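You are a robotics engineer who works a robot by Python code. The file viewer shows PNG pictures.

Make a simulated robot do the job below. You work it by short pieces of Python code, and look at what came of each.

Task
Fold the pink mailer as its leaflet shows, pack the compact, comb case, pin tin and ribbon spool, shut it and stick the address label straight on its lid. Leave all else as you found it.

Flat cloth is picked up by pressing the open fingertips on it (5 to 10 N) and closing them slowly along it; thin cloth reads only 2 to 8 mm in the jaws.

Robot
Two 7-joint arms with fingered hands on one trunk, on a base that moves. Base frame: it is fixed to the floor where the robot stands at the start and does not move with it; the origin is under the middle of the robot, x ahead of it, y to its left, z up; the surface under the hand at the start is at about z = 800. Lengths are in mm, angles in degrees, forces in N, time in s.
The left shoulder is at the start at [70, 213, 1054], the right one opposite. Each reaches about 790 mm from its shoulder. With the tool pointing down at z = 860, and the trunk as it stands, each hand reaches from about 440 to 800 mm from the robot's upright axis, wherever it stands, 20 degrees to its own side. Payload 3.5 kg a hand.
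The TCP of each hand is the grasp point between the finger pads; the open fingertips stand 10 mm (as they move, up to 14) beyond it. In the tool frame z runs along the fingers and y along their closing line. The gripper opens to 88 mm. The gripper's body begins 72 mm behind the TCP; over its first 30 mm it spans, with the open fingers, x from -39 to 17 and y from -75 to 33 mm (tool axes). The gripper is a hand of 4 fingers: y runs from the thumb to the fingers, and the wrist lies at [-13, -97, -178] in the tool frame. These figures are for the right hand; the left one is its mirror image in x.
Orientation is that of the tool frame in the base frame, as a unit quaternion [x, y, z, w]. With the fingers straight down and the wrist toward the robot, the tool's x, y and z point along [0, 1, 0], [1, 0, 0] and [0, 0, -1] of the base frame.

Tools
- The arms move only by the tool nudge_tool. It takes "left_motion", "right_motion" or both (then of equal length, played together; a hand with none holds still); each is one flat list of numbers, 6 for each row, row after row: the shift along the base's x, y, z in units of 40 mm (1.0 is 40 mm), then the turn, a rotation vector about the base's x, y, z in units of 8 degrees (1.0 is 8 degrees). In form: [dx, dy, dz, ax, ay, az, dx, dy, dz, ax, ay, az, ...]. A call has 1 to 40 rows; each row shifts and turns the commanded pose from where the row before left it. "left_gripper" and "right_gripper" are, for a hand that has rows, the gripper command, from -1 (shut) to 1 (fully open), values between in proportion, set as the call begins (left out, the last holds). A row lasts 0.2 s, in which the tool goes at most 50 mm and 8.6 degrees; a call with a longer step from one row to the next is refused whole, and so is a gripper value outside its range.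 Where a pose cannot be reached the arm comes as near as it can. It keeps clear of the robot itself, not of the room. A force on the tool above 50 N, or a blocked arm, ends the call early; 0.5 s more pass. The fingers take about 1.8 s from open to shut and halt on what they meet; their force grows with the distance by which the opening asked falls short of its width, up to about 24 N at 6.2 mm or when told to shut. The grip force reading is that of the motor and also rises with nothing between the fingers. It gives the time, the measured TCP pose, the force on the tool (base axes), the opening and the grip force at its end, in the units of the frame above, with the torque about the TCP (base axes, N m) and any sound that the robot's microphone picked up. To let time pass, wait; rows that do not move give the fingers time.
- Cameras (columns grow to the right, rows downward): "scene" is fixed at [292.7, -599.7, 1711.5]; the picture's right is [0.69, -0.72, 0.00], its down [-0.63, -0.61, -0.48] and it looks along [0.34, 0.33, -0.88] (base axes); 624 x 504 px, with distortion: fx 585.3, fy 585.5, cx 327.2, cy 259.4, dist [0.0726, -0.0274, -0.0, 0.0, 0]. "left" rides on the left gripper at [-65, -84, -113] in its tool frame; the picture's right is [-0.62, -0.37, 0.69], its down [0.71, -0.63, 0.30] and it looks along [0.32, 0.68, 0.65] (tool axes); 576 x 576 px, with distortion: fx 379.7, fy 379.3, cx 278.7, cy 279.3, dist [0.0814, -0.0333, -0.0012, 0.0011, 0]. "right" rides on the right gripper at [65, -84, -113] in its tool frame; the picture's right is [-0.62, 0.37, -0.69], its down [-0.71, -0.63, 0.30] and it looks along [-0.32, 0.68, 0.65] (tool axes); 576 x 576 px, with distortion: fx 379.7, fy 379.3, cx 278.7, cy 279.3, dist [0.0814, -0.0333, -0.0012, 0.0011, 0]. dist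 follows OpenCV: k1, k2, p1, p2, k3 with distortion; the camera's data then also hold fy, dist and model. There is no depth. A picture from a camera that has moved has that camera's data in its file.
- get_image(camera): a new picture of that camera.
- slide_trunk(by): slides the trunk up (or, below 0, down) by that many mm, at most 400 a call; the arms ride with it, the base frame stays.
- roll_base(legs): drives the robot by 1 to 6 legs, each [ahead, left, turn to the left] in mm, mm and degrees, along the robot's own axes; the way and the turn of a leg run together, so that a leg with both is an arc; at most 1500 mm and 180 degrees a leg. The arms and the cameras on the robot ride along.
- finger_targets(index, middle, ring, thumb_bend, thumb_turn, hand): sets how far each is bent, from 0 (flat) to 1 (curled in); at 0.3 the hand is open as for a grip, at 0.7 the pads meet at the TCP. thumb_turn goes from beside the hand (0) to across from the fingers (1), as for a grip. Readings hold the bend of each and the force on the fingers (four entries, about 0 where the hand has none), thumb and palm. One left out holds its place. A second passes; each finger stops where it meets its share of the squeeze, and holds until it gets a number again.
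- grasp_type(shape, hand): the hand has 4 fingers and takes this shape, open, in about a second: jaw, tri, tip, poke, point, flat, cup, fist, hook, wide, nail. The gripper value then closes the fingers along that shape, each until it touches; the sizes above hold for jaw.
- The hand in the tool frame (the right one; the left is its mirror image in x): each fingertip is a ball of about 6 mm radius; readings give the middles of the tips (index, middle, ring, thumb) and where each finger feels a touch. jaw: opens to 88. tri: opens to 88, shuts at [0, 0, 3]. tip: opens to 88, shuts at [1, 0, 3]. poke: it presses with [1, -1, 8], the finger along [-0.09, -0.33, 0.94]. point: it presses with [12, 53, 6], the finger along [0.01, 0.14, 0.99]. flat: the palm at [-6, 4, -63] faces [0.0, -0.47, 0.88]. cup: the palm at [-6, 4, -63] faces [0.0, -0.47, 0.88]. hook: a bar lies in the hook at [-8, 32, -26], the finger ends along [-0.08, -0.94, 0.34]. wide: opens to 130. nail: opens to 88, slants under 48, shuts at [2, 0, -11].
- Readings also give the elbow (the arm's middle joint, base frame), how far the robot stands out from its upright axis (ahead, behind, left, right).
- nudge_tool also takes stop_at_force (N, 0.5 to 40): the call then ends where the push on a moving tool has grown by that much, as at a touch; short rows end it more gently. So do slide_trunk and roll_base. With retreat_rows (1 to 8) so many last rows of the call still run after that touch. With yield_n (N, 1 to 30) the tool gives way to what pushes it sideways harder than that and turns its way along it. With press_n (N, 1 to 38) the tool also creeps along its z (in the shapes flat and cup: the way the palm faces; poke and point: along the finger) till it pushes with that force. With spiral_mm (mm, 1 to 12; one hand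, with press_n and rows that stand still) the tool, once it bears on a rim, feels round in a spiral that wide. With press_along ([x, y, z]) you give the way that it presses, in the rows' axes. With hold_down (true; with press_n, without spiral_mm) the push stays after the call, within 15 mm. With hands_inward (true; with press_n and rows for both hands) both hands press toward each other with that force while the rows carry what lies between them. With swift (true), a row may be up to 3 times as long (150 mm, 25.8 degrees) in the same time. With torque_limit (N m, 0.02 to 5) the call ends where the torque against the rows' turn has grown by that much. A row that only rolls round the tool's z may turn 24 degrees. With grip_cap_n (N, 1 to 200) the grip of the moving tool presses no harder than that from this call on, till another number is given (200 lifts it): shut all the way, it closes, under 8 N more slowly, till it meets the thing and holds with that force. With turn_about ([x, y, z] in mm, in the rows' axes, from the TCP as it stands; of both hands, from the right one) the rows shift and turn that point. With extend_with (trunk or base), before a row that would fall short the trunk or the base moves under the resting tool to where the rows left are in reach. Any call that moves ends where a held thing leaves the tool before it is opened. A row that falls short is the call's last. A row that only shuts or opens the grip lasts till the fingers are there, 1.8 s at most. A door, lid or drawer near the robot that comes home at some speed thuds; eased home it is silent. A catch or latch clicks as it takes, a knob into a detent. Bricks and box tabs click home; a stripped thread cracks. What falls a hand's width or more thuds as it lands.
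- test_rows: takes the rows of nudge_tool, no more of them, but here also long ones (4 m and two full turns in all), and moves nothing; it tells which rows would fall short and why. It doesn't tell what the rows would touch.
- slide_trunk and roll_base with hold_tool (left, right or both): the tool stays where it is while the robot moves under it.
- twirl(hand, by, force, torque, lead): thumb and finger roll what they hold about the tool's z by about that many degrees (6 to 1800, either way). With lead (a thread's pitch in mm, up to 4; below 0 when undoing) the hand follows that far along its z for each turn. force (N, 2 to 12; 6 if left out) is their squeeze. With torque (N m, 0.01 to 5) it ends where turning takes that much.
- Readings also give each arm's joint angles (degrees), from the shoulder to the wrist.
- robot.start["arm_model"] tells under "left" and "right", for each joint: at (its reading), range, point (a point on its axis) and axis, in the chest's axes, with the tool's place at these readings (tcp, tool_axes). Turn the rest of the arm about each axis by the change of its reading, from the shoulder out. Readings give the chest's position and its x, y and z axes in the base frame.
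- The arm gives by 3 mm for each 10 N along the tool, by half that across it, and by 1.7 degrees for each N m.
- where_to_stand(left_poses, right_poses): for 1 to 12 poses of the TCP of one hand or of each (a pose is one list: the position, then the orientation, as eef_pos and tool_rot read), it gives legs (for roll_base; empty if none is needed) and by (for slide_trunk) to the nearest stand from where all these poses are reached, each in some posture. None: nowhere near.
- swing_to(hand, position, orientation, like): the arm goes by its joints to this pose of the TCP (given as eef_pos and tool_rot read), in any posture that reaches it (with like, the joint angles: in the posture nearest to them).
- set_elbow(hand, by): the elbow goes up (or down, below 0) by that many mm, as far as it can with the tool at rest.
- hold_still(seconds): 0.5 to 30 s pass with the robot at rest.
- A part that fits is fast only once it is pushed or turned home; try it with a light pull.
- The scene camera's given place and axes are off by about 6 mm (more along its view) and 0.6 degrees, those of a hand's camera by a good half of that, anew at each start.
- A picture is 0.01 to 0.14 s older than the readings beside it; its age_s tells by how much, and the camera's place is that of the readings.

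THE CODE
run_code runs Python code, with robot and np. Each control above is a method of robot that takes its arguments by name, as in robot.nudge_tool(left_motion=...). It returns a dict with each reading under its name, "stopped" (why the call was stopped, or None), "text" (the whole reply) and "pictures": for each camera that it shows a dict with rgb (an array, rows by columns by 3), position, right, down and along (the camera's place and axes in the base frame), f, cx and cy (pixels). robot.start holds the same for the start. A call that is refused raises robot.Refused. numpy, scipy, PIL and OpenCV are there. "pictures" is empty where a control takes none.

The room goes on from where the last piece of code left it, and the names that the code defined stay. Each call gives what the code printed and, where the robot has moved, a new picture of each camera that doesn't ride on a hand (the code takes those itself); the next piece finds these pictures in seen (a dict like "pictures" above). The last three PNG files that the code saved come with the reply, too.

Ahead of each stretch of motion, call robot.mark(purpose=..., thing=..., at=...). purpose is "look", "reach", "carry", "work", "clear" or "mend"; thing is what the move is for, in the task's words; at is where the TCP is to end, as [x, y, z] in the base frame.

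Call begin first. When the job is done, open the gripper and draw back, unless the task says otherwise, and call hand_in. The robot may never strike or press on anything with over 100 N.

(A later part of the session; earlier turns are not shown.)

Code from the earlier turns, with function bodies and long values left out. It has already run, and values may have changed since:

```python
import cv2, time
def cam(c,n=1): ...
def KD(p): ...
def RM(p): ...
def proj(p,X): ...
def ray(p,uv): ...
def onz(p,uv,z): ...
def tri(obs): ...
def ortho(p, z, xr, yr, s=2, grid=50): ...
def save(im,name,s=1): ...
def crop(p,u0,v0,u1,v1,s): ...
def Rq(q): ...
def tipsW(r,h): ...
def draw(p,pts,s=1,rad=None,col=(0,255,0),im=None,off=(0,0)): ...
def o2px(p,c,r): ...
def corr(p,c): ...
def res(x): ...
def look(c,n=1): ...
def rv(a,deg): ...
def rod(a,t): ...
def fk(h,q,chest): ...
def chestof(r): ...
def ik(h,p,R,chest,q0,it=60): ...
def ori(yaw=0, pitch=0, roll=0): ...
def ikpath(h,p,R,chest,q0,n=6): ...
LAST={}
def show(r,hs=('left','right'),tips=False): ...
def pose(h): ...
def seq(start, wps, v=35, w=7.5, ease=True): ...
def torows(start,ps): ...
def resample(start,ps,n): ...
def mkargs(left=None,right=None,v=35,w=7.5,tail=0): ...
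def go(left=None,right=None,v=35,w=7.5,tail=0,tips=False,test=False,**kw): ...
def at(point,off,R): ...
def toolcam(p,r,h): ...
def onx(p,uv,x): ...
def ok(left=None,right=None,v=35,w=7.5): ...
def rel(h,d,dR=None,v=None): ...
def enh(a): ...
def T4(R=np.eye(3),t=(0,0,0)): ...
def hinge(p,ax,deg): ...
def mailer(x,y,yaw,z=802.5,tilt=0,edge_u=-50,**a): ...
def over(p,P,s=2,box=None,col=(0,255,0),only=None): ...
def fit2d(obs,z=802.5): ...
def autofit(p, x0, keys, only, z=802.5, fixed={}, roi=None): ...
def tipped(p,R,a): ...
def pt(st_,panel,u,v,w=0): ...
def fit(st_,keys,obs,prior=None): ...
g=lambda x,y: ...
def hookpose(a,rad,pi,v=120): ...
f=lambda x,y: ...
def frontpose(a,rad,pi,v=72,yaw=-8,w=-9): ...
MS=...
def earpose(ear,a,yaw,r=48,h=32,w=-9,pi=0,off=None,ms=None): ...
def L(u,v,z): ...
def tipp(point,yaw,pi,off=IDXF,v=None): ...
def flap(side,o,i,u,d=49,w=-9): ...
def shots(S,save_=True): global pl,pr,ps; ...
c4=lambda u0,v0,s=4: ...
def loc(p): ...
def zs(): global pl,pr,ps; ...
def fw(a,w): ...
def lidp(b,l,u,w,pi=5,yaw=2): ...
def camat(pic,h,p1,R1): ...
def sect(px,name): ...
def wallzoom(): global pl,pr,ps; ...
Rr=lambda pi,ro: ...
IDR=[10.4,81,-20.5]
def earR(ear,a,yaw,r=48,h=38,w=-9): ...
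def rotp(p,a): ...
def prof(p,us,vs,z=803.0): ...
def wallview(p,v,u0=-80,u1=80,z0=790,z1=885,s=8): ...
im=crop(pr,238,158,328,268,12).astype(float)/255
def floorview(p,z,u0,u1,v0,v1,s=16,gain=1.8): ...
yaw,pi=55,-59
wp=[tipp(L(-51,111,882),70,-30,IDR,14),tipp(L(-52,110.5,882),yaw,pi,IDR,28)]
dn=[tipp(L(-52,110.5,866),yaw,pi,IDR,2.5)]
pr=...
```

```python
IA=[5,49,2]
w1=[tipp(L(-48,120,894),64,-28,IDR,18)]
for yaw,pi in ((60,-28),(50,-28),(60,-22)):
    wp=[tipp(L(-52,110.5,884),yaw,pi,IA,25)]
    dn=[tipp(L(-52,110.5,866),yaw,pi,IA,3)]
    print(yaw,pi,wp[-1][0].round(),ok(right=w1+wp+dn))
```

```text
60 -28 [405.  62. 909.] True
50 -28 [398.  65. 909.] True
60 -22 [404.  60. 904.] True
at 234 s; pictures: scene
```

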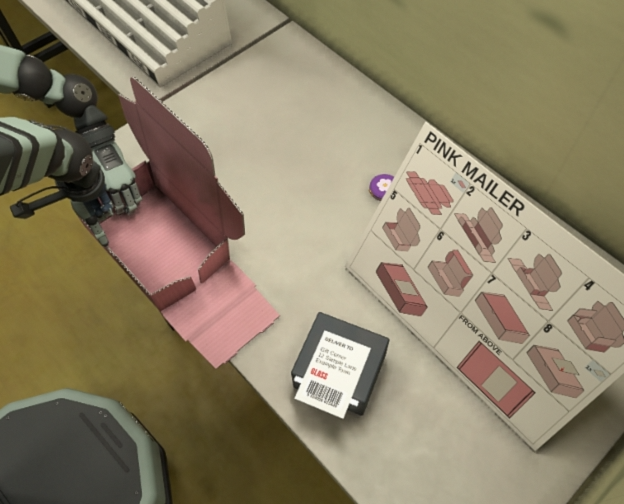

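```python
robot.mark(purpose='mend',thing='pink mailer: press the left tabs into their slots',at=[400,64,895])
r=go(right=w1)
r=robot.finger_targets(index=0.3,hand='right'); show(r,('right',),tips=True)
IA=list(r['right_fingertips'][0]); yaw,pi=54,-27
wp=[tipp(L(-52,110.5,883),yaw,pi,IA,22)]
if ok(right=wp):
    r=go(right=wp,tail=1); print(loc(tipsW(r,'right')[0]))
pl=look('left',3); pr=look('right',6)
save(crop(pl,0,0,576,576,2),'a.png',1); save(crop(pr,0,0,576,576,2),'b.png',1)
```

```text
t 234.6 stopped: None
left [471.3  99.3 810.1] yaw/pitch/roll [-96.1   5.1  -9.7] F [-2.5, 1.0, 26.4] M [-0.21, -0.35, -0.03] w 18.2 ff [0.9, 12.5, 10.2, 0.1, 5.6, 0.3] q [  97.   22.   35.   70.   -0.  -50. -101.]
right [402.7  33.7 915.1] yaw/pitch/roll [ 64.  -28.2   0.3] F [-0.7, 0.2, 0.8] M [0.01, -0.02, 0.03] w 104.5 ff [0.0, 0.0, 0.0, 0.1, 0.0, 0.1] q [131. -14.  35.  93.  15. -31. -41.]
   left_still pressing with : 26
   left_touch : [[-2.5, 6.4, 5.5], [12.2, 12.4, 7.2], [24.2, 6.9, 3.5], [2.8, -10.1, 5.0]]
   right joints allow a turn about the tool's z of : [10.0, -70.0]
   stops so far : 1, the hardest at 51 N
t 235.8 stopped: None
right [402.8  33.7 914.9] yaw/pitch/roll [ 64.1 -28.2   0.2] F [0.1, 0.1, 0.0] M [-0.02, -0.01, 0.03] w 99.9 ff [0.1, 0.0, 0.0, 0.0, 0.0, 0.0] q [131. -14.  35.  93.  15. -31. -41.]
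   bend [0.01, 0.92, 0.92, 0.6, 0.97] tips [[8.0, 80.9, -20.4], [-8.9, -10.6, -35.8], [-19.4, -12.7, -39.9], [3.0, -31.9, 2.5]] 
   W [[430.9, 110.0, 894.7], [414.2, 36.6, 951.4], [423.7, 32.1, 956.0], [387.3, 8.6, 927.8]]
   left_mean force : [-2.6, -0.01, 26.28]
   left_still pressing with : 26
   left_touch : [[-3.1, 6.6, 5.5], [12.1, 12.3, 6.7], [24.7, 6.3, 3.3], [0.1, -10.1, 5.2]]
   right_mean force : [-0.09, 0.15, 0.12]
   stops so far : 1, the hardest at 51 N
t 236.9 stopped: None
left [471.3  99.3 810.1] yaw/pitch/roll [-96.1   5.1  -9.7] F [-3.0, 0.1, 26.4] M [-0.21, -0.35, -0.11] w 18.2 ff [1.2, 12.6, 10.1, 0.1, 5.6, 0.3] q [  97.   22.   35.   70.   -0.  -50. -101.]
right [379.   30.2 898.6] yaw/pitch/roll [ 54.1 -27.    0.1] F [0.6, -0.1, 0.4] M [-0.03, 0.0, 0.01] w 96.7 ff [0.0, 0.1, 0.1, 0.1, 0.1, 0.1] q [131. -12.  37. 100.  18. -22. -30.]
   left_still pressing with : 26
   left_touch : [[-3.1, 6.8, 6.3], [12.0, 12.1, 7.0], [24.6, 5.8, 3.5], [1.4, -10.7, 5.3]]
   right joints allow a turn about the tool's z of : [10.0, -110.0]
   stops so far : 1, the hardest at 51 N
[[-55.  107.   77.5]]
at 237 s; pictures: scene, a.png, b.png
```

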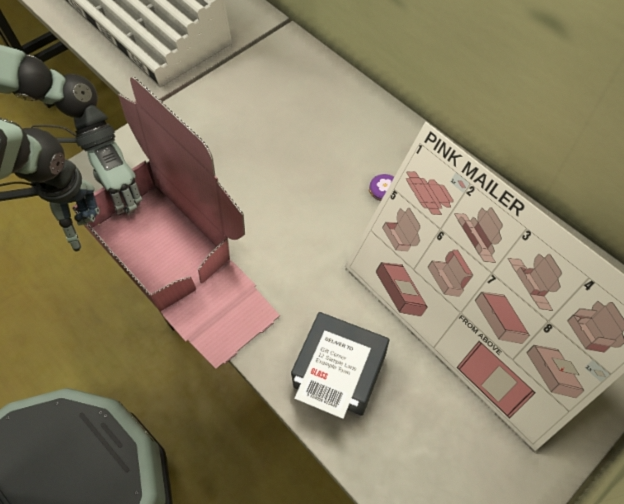

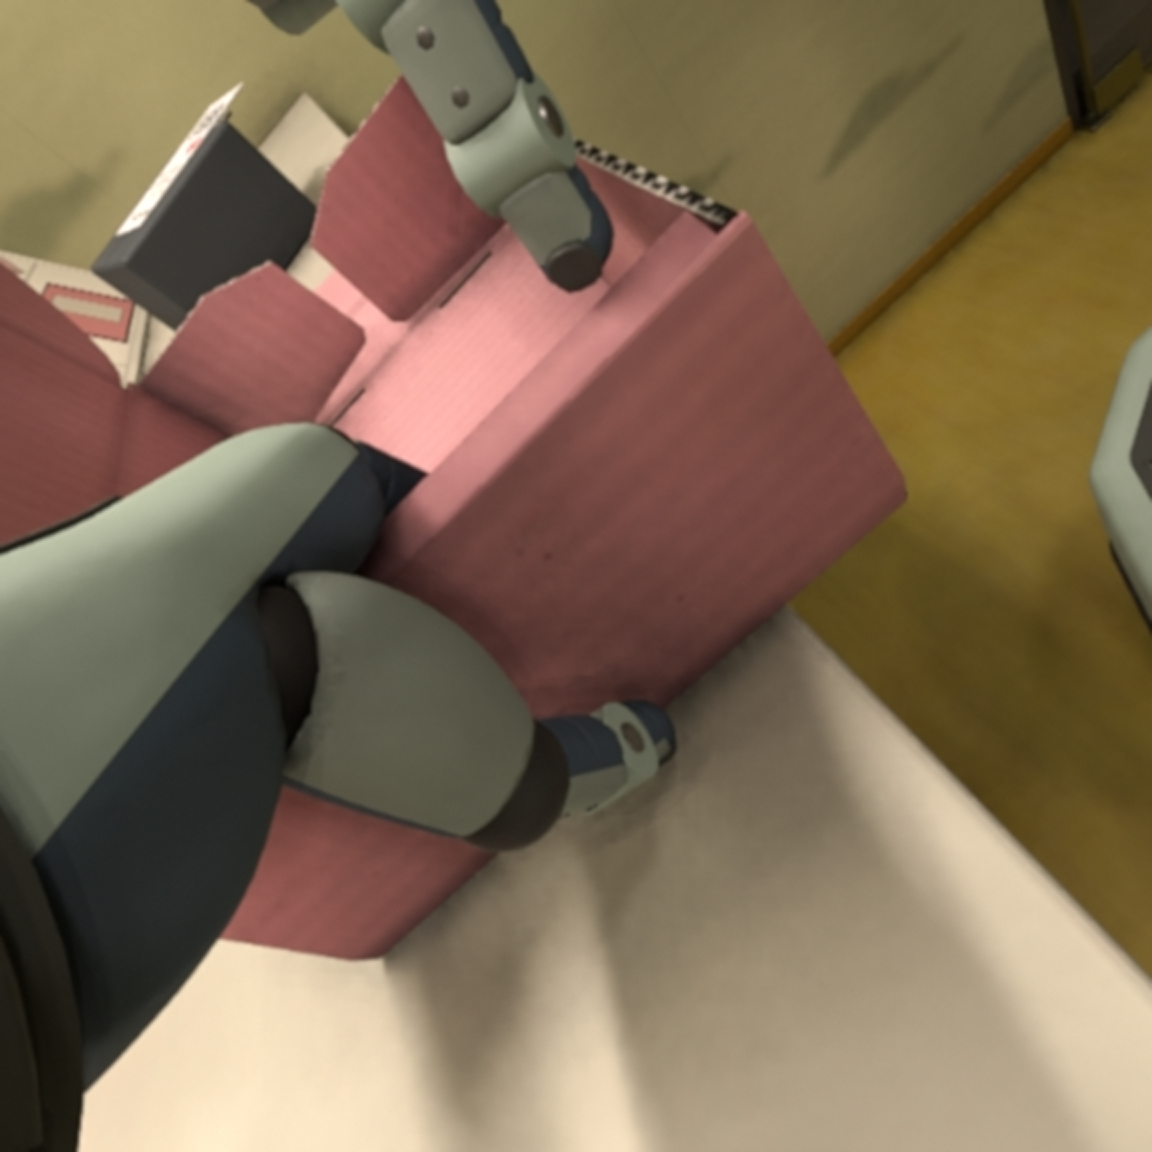

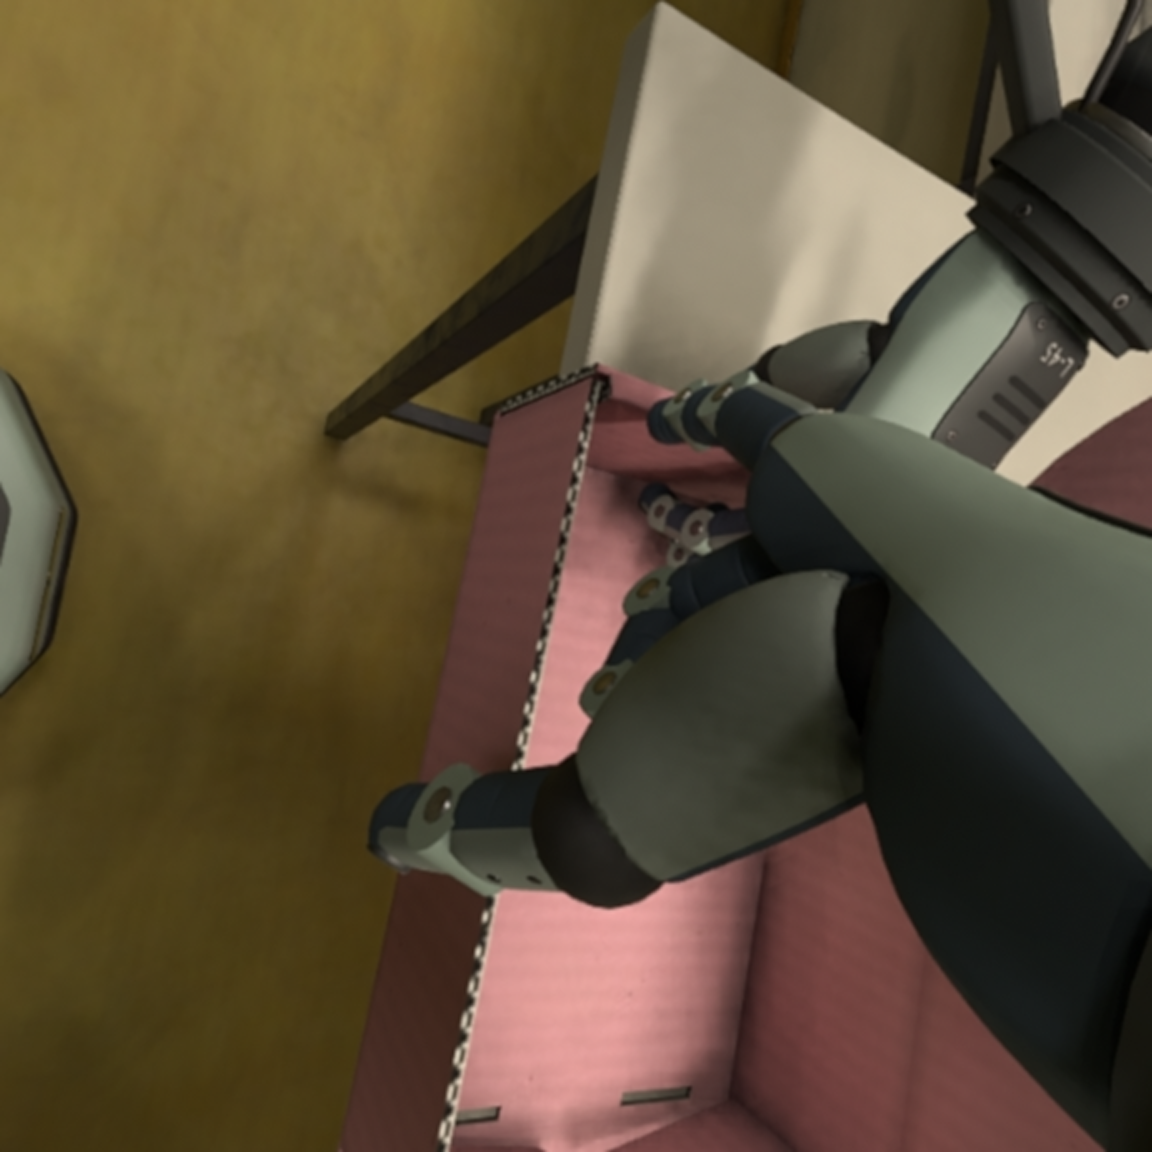

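```python
print(LAST['right_bend'],LAST['right_fingertips'])
r=robot.finger_targets(index=0.3,hand='right'); show(r,('right',),tips=True); print(loc(tipsW(r,'right')))
```

```text
[0.04, 0.92, 0.92, 0.6, 0.97] [[7.3, 77.5, -18.6], [-8.9, -10.6, -35.8], [-19.4, -12.7, -39.9], [3.0, -31.9, 2.5]]
t 238.2 stopped: None
right [379.1  30.2 898.6] yaw/pitch/roll [ 54.1 -27.    0.1] F [-1.2, -0.8, 0.6] M [0.0, 0.01, 0.0] w 93.7 ff [0.0, 0.1, 0.0, 0.1, 0.0, 0.0] q [131. -12.  37. 100.  18. -22. -30.]
   bend [0.07, 0.92, 0.92, 0.6, 0.97] tips [[7.1, 74.2, -14.7], [-8.9, -10.6, -35.8], [-19.4, -12.7, -39.9], [3.0, -31.9, 2.5]] 
   W [[415.9, 93.4, 878.0], [390.4, 30.5, 935.3], [398.9, 24.3, 939.9], [359.4, 8.0, 910.9]]
   left_mean force : [-2.56, 0.26, 26.2]
   left_still pressing with : 26
   left_touch : [[-2.5, 7.2, 6.3], [11.9, 11.4, 6.5], [24.8, 6.2, 3.9], [1.2, -10.2, 5.5]]
   right_mean force : [0.01, 0.05, -0.24]
   stops so far : 1, the hardest at 51 N
[[ -57.3  102.9   75.5]
 [ -80.4   39.1  132.8]
 [ -71.6   33.3  137.4]
 [-110.4   15.4  108.4]]
at 238 s; pictures: scene
```

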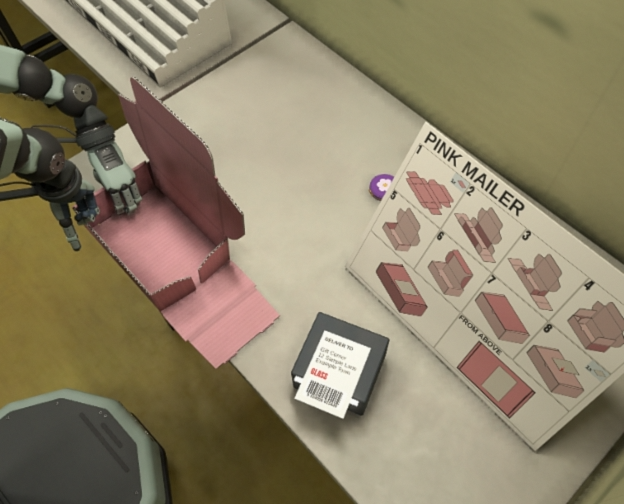

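```python
IA=[5,49,2]
wp=[tipp(L(-58,100,890),54,-27,IA,10)]
if ok(right=wp):
    r=go(right=wp,tail=2,grip_cap_n=200,tips=True); print(loc(tipsW(r,'right')))
```

```text
t 239.9 stopped: None
left [471.3  99.3 810.1] yaw/pitch/roll [-96.1   5.1  -9.7] F [-3.0, 0.3, 25.4] M [-0.24, -0.39, -0.05] w 18.2 ff [1.2, 12.4, 10.2, 0.1, 5.6, 0.4] q [  97.   22.   35.   70.   -0.  -50. -101.]
   bend [0.69, 0.64, 0.7, 0.63, 1.0] tips [[-4.8, 9.5, 1.7], [9.4, 14.5, 1.0], [22.1, 8.5, -1.4], [-0.6, -12.6, 2.0]] 
   W [[465.4, 90.3, 810.1], [479.0, 83.9, 808.8], [492.4, 88.7, 808.5], [471.5, 111.7, 807.1]]
right [391.7  52.4 916.2] yaw/pitch/roll [ 53.7 -27.1   0.1] F [-0.2, 0.2, -0.1] M [-0.01, -0.03, 0.01] w 64.4 ff [0.1, 0.0, 0.0, 0.1, 0.0, 0.1] q [131. -15.  39.  94.  19. -28. -29.]
   bend [0.3, 0.92, 0.92, 0.43, 0.99] tips [[4.5, 49.2, 1.6], [-8.9, -10.6, -35.8], [-19.4, -12.7, -39.9], [3.7, -30.0, 2.8]] 
   W [[413.6, 89.8, 892.4], [403.0, 52.6, 952.9], [411.5, 46.4, 957.5], [372.2, 32.0, 927.4]]
   left_mean force : [-2.82, -0.06, 26.25]
   left_still pressing with : 26
   left_touch : [[-2.6, 6.4, 6.1], [12.3, 11.5, 7.2], [24.6, 6.1, 4.1], [2.2, -10.7, 4.8]]
   right_mean force : [-0.04, -0.06, 0.16]
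   right joints allow a turn about the tool's z of : [10.0, -80.0]
   stops so far : 1, the hardest at 51 N
[[-59.6  99.3  89.9]
 [-68.6  61.7 150.4]
 [-59.9  55.8 155. ]
 [-98.6  39.9 124.9]]
at 240 s; pictures: scene
```

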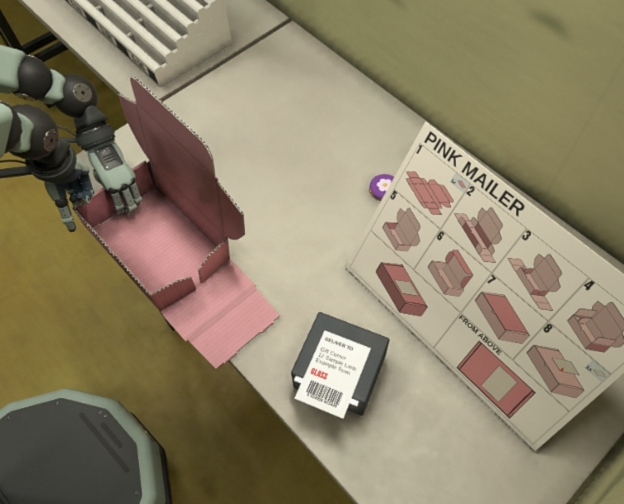

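```python
IA=[4.5,49.2,1.6]; yaw,pi=54,-28
wp=[tipp(L(-52,110.5,882),yaw,pi,IA,12)]
dn=[tipp(L(-52,110.5,866),yaw,pi,IA,2.5)]
if ok(right=wp+dn):
    r=go(right=wp+dn,stop_at_force=8,tips=True); print(loc(tipsW(r,'right')[0]))
pl=look('left',4); pr=look('right',10); ps=look('scene',20)
save(crop(pl,200,60,420,300,5),'a.png',1); save(crop(pr,220,150,420,350,6),'b.png',1); save(wallview(ps,107.5),'c.png',1)
```

```text
t 241.9 stopped: stopped in row 6 (right hand): the force on the tool changed by as much as was asked; the commanded pose now lies on the row's line, as far along as the tool got
left [471.3  99.4 810.1] yaw/pitch/roll [-96.1   5.1  -9.7] F [-2.7, 0.4, 26.3] M [-0.22, -0.37, -0.03] w 18.2 ff [1.1, 12.5, 9.9, 0.1, 5.9, 0.0] q [  97.   22.   35.   70.   -0.  -50. -101.]
   bend [0.69, 0.64, 0.7, 0.63, 1.0] tips [[-4.8, 9.5, 1.7], [9.4, 14.5, 1.0], [22.1, 8.5, -1.4], [-0.6, -12.6, 2.0]] 
   W [[465.4, 90.4, 810.1], [479.0, 84.0, 808.8], [492.4, 88.8, 808.5], [471.5, 111.8, 807.1]]
right [403.   64.1 902.8] yaw/pitch/roll [ 54.3 -27.9  -0.1] F [0.3, 0.2, 1.8] M [0.04, -0.04, 0.04] w 65.5 ff [1.0, 0.1, 0.1, 0.0, 0.0, 0.0] q [126. -16.  40.  88.  23. -29. -33.]
   bend [0.29, 0.92, 0.92, 0.42, 0.99] tips [[4.1, 51.3, 2.8], [-8.9, -10.6, -35.8], [-19.4, -12.7, -39.9], [3.7, -30.0, 2.8]] 
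   W [[425.4, 102.2, 876.3], [414.5, 65.0, 939.4], [423.0, 58.9, 944.0], [383.7, 43.7, 914.4]]
   left_still pressing with : 26
   left_touch : [[-3.5, 7.1, 6.1], [12.1, 12.2, 7.3], [25.2, 5.4, 3.8], [2.0, -9.6, 4.6]]
   right_touch : [[4.2, 52.7, 6.0], None, None, None]
   right joints allow a turn about the tool's z of : [0.0, -70.0]
   stops so far : 1, the hardest at 51 N
   stopped in row 6 (right hand) : the force on the tool changed by as much as was asked; the commanded pose now lies on the row's line, as far along as the tool got
[[-48.2 112.2  73.8]]
at 242 s; pictures: scene, a.png, b.png, c.png
```

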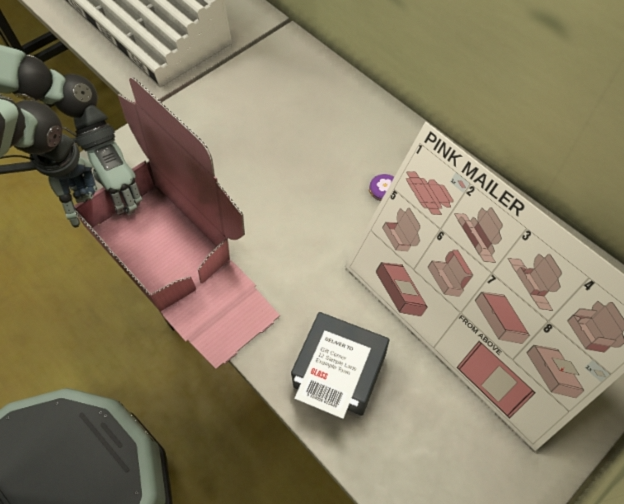

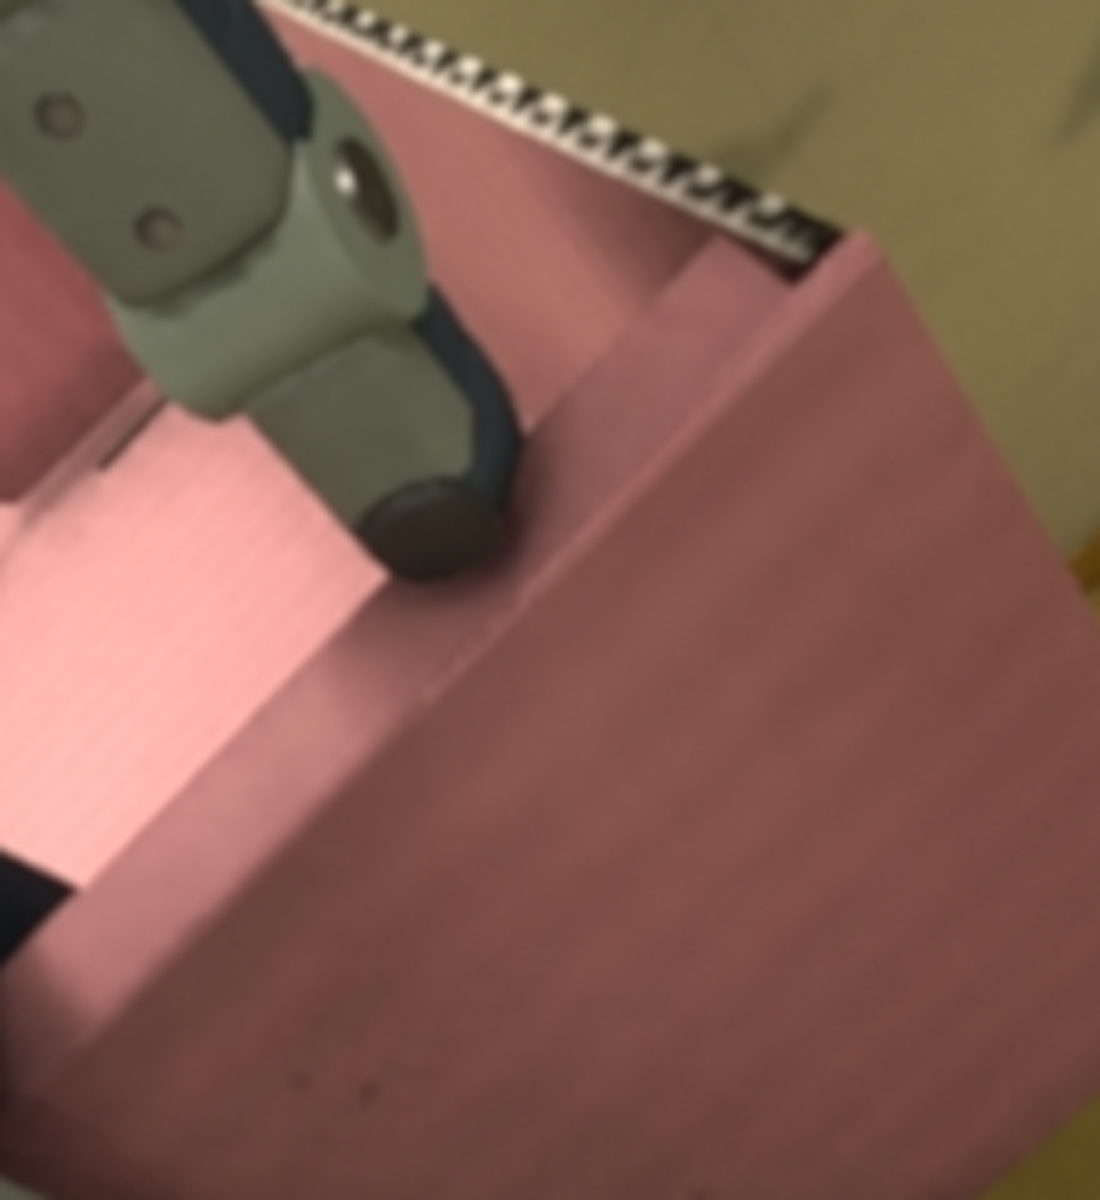

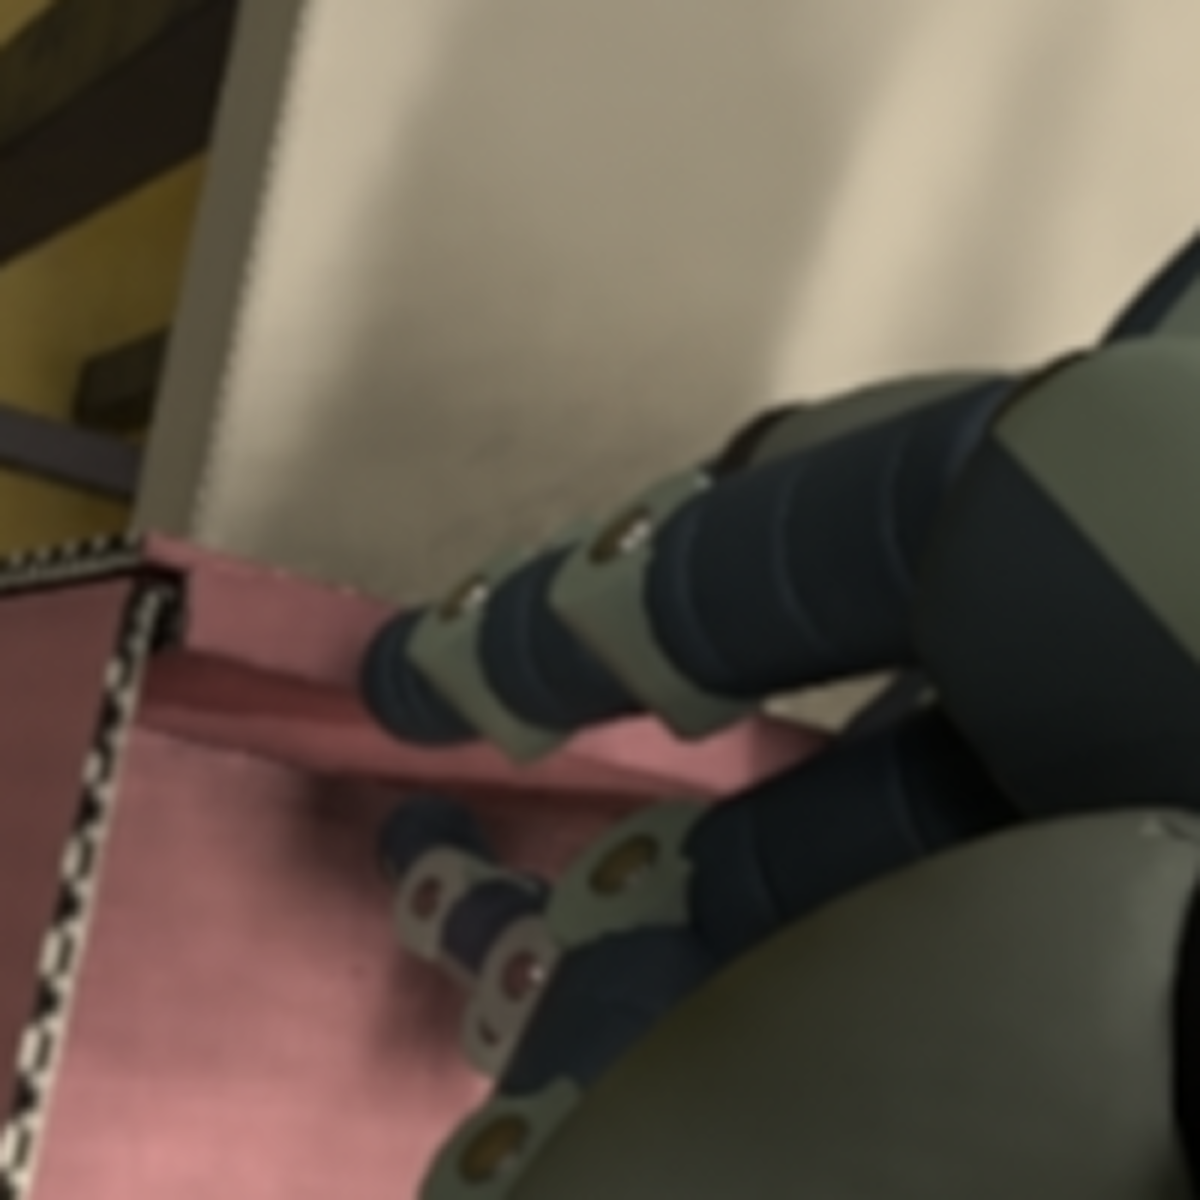

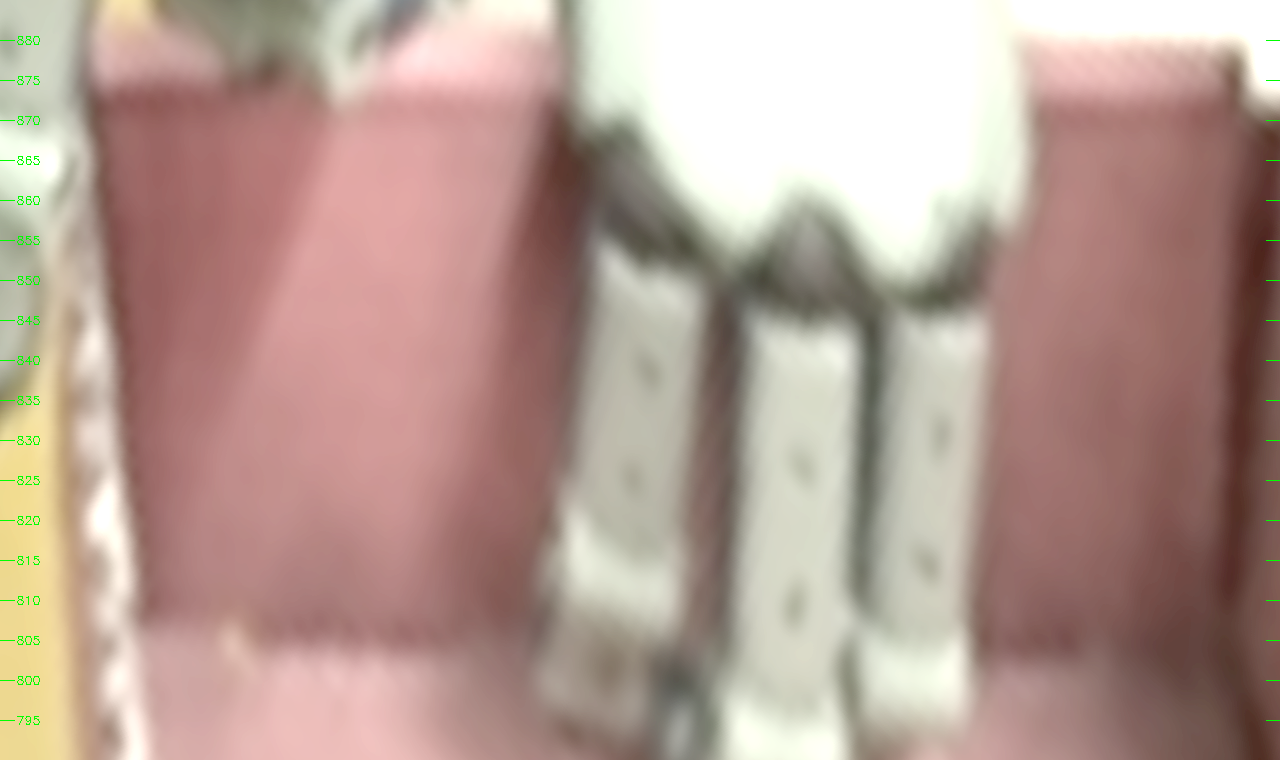

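```python
r=robot.nudge_tool(right_motion=[0.0]*6*8,press_n=12,press_along=[0,0,-1],hold_down=True); show(r,tips=True); print(loc(tipsW(r,'right')[0]))
pl=look('left',4); pr=look('right',10); ps=look('scene',20)
save(crop(pl,200,60,420,300,5),'a.png',1); save(crop(pr,220,150,420,350,6),'b.png',1); save(wallview(ps,107.5),'c.png',1)
```

```text
t 244.0 stopped: None
left [471.3  99.4 810.1] yaw/pitch/roll [-96.    5.1  -9.6] F [-2.0, 0.5, 24.8] M [-0.25, -0.34, -0.04] w 18.2 ff [0.7, 12.5, 9.4, 0.0, 5.6, 0.0] q [  97.   21.   36.   69.   -0.  -51. -101.]
   bend [0.7, 0.64, 0.7, 0.63, 1.0] tips [[-4.8, 9.5, 1.7], [9.4, 14.5, 1.0], [22.1, 8.5, -1.4], [-0.6, -12.6, 2.0]] 
   W [[465.5, 90.3, 810.1], [479.1, 84.0, 808.8], [492.5, 88.8, 808.5], [471.5, 111.8, 807.1]]
right [401.9  65.7 901.3] yaw/pitch/roll [ 54.4 -26.9   0. ] F [-4.5, 0.7, 13.5] M [0.55, -0.23, 0.18] w 64.0 ff [12.8, 0.0, 0.0, 0.1, 0.0, 0.1] q [126. -16.  40.  88.  23. -28. -33.]
   bend [0.3, 0.92, 0.92, 0.43, 0.99] tips [[5.9, 48.8, 2.3], [-8.9, -10.6, -35.8], [-19.4, -12.7, -39.9], [3.7, -30.0, 2.8]] 
   W [[421.8, 103.7, 877.2], [413.1, 66.0, 938.0], [421.6, 59.9, 942.6], [382.6, 45.1, 912.4]]
   left_mean force : [-1.48, -0.31, 25.29]
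   left_still pressing with : 26
   left_touch : [[-3.1, 8.0, 6.6], [12.2, 11.7, 6.6], [25.1, 5.6, 4.1], [2.4, -9.0, 5.0]]
   right_mean force : [-1.72, 2.35, 10.29]
   right_still pressing with : 12
   right_touch : [[3.8, 55.1, 5.1], None, None, None]
   right joints allow a turn about the tool's z of : [0.0, -70.0]
   stops so far : 1, the hardest at 51 N
[[-51.9 113.5  74.7]]
at 244 s; pictures: scene, a.png, b.png, c.png
```

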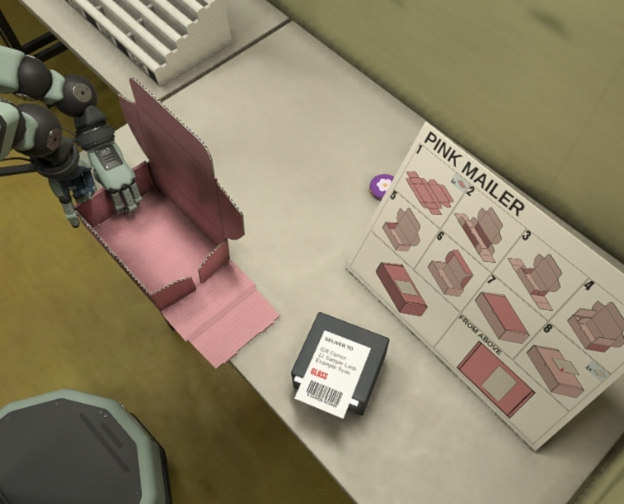

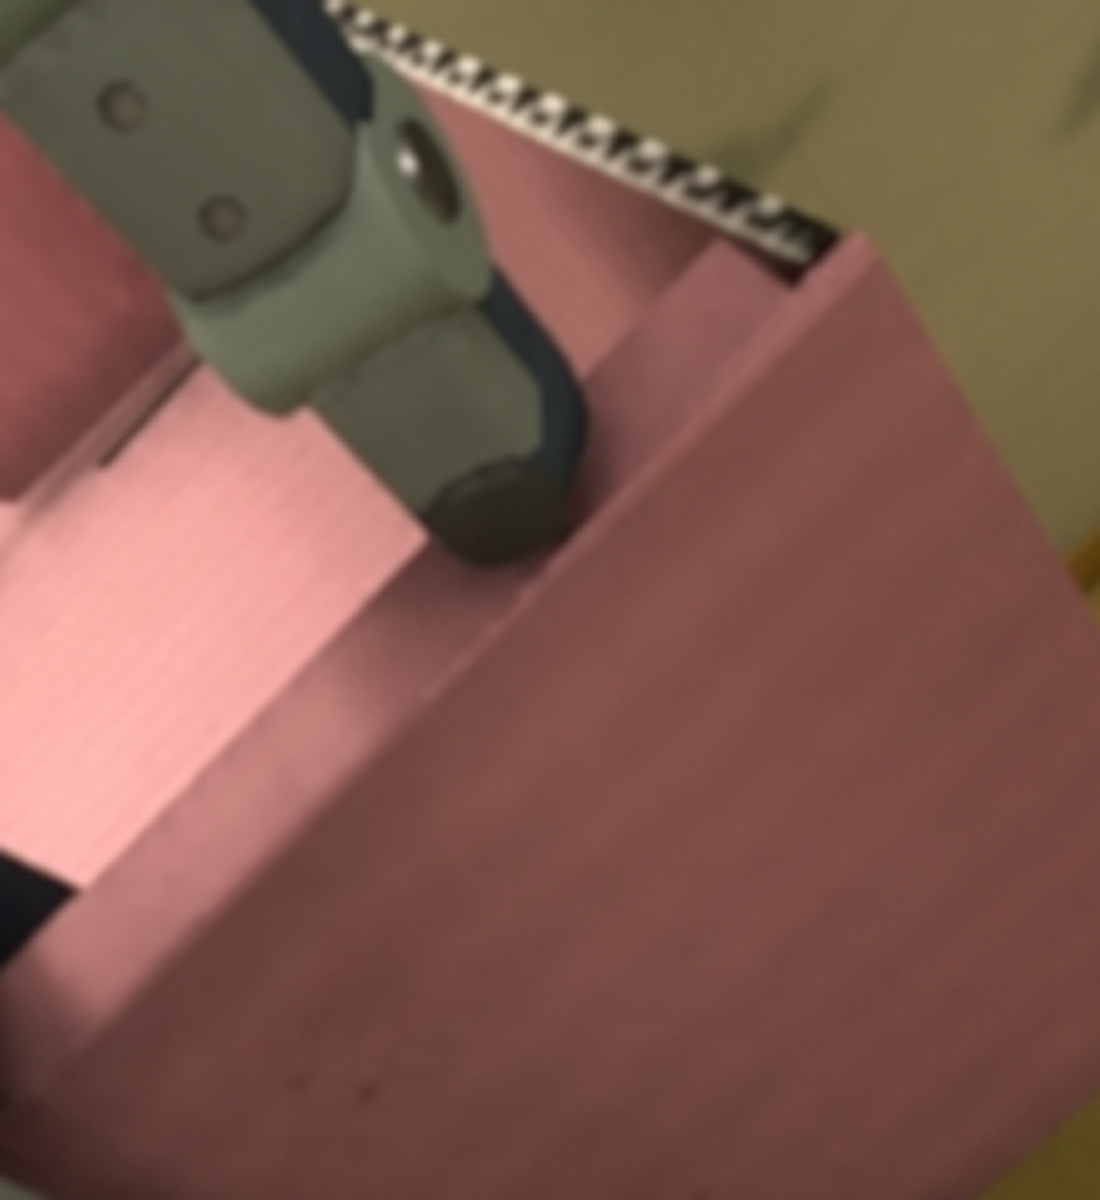

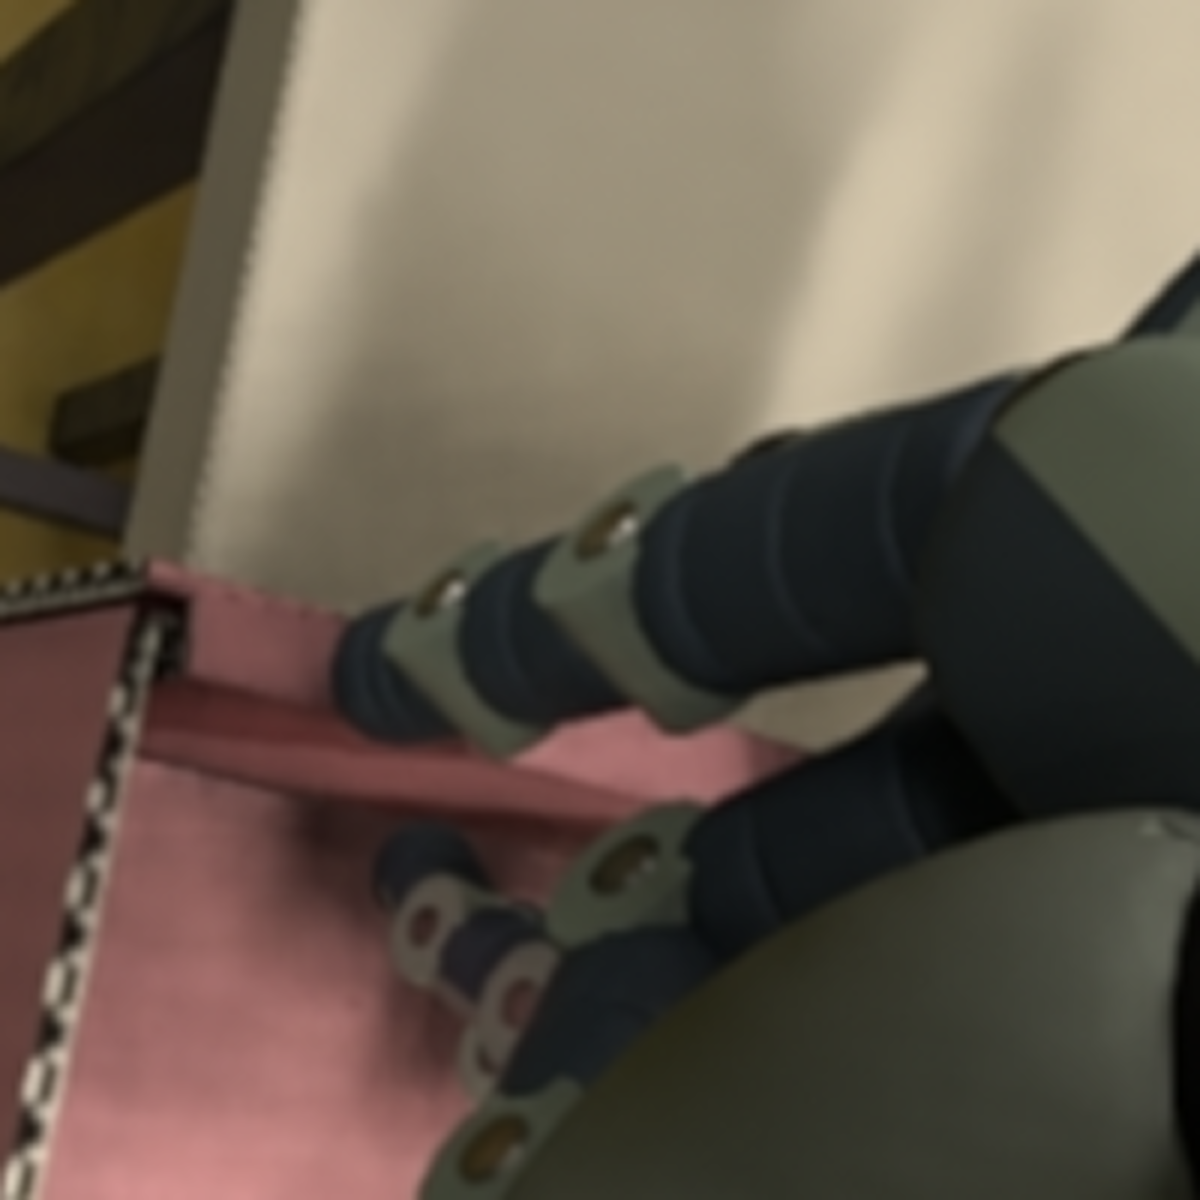

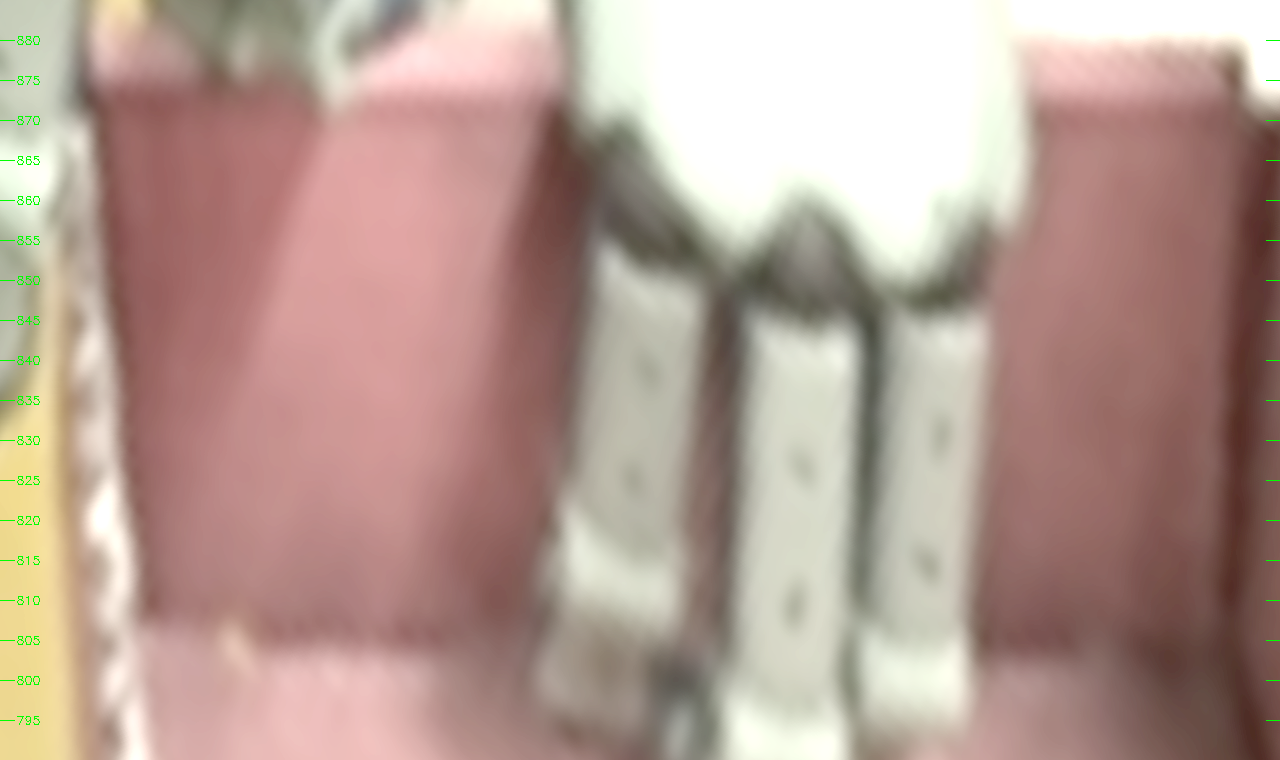

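```python
print([ (k,LAST[k]) for k in ('right_eef_pos',)])
# rows are relative to the commanded pose, which now lies a few mm under the measured one
rows=[0,0,4/40,0,0,0, 0,0,4/40,0,0,0, 0.2/40,-6.0/40,0,0,0,0, 0,0,-2/40,0,0,0]
r=robot.nudge_tool(right_motion=rows); show(r,('right',),tips=True); print(loc(tipsW(r,'right')[0]))
pl=look('left',4); save(crop(pl,200,60,420,300,5),'a.png',1)
```

```text
[('right_eef_pos', [401.9, 65.7, 901.3])]
t 245.3 stopped: None
right [401.7  58.7 899.8] yaw/pitch/roll [ 54.2 -28.   -0.3] F [-0.4, -0.4, -0.1] M [0.01, 0.0, 0.01] w 57.2 ff [0.0, 0.0, 0.1, 0.2, 0.1, 0.0] q [126. -16.  40.  89.  23. -28. -33.]
   bend [0.35, 0.92, 0.92, 0.42, 0.99] tips [[3.8, 42.8, 3.1], [-8.9, -10.6, -35.8], [-19.4, -12.7, -39.9], [3.7, -30.0, 2.8]] 
   W [[420.0, 90.3, 876.9], [413.1, 59.6, 936.4], [421.7, 53.6, 941.1], [382.4, 38.4, 911.4]]
   left_still pressing with : 26
   left_touch : [[-3.3, 7.4, 6.4], [12.0, 12.0, 6.9], [25.2, 5.7, 4.3], [2.2, -9.9, 5.2]]
   right joints allow a turn about the tool's z of : [10.0, -70.0]
   stops so far : 1, the hardest at 51 N
[[-53.2 100.1  74.4]]
at 245 s; pictures: scene, a.png
```

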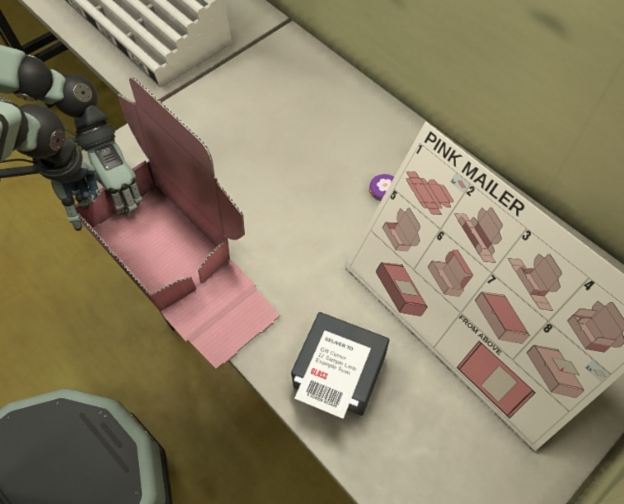

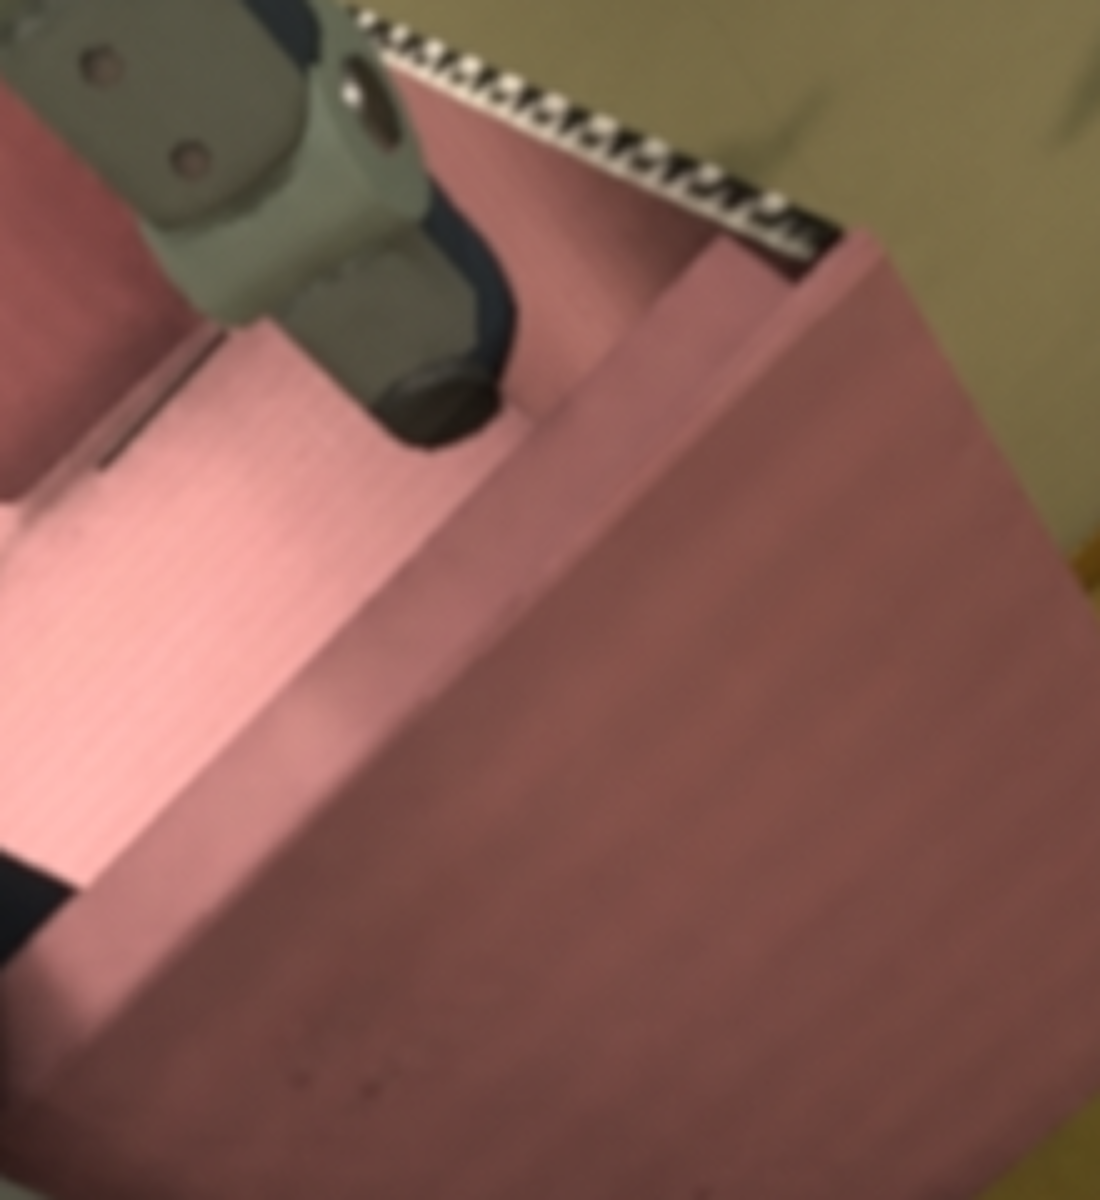

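```python
r=go(right=[rel('right',[0.3,2,3],v=5),rel('right',[0.8,7.5,3],v=6)],tail=1,tips=True); print(loc(tipsW(r,'right')[0]))
pl=look('left',2); save(crop(pl,200,60,420,300,5),'b.png',1)
t=loc(tipsW(r,'right')[0])[0]
if 105.5<t[1]<109.5:
    r=robot.nudge_tool(right_motion=[0.0]*6*8,press_n=12,press_along=[0,0,-1],hold_down=True); show(r,tips=True); print(loc(tipsW(r,'right')[0]))
pl=look('left',4); pr=look('right',10); ps=look('scene',20)
save(crop(pl,200,60,420,300,5),'a.png',1); save(wallview(ps,107.5),'c.png',1)
```

```text
t 246.1 stopped: None
left [470.9  99.  810.5] yaw/pitch/roll [-96.2   5.1  -9.8] F [-4.1, 0.7, 26.6] M [-0.25, -0.34, -0.06] w 18.2 ff [0.9, 12.8, 9.9, 0.0, 6.3, 0.0] q [  97.   21.   35.   70.   -0.  -51. -101.]
   bend [0.7, 0.64, 0.7, 0.63, 1.0] tips [[-4.8, 9.5, 1.7], [9.4, 14.5, 1.0], [22.1, 8.5, -1.4], [-0.6, -12.6, 2.0]] 
   W [[465.0, 90.0, 810.5], [478.6, 83.5, 809.2], [492.0, 88.3, 808.8], [471.1, 111.4, 807.5]]
right [402.3  64.8 903.5] yaw/pitch/roll [ 54.2 -28.1  -0.2] F [0.0, -0.1, 0.4] M [-0.03, -0.01, -0.02] w 64.0 ff [0.1, 0.1, 0.0, 0.1, 0.0, 0.0] q [126. -17.  40.  87.  23. -30. -32.]
   bend [0.31, 0.92, 0.92, 0.42, 0.99] tips [[5.1, 48.6, 1.8], [-8.9, -10.6, -35.8], [-19.4, -12.7, -39.9], [3.7, -30.0, 2.8]] 
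   W [[422.8, 101.8, 879.0], [413.8, 65.8, 940.1], [422.4, 59.7, 944.7], [383.0, 44.5, 915.2]]
   left_still pressing with : 26
   left_touch : [[-2.5, 7.4, 6.3], [12.7, 12.1, 6.7], [25.7, 5.5, 3.9], [1.4, -10.5, 5.3]]
   right joints allow a turn about the tool's z of : [0.0, -70.0]
   stops so far : 1, the hardest at 51 N
[[-50.8 111.6  76.5]]
at 246 s; pictures: scene, b.png, a.png, c.png
```

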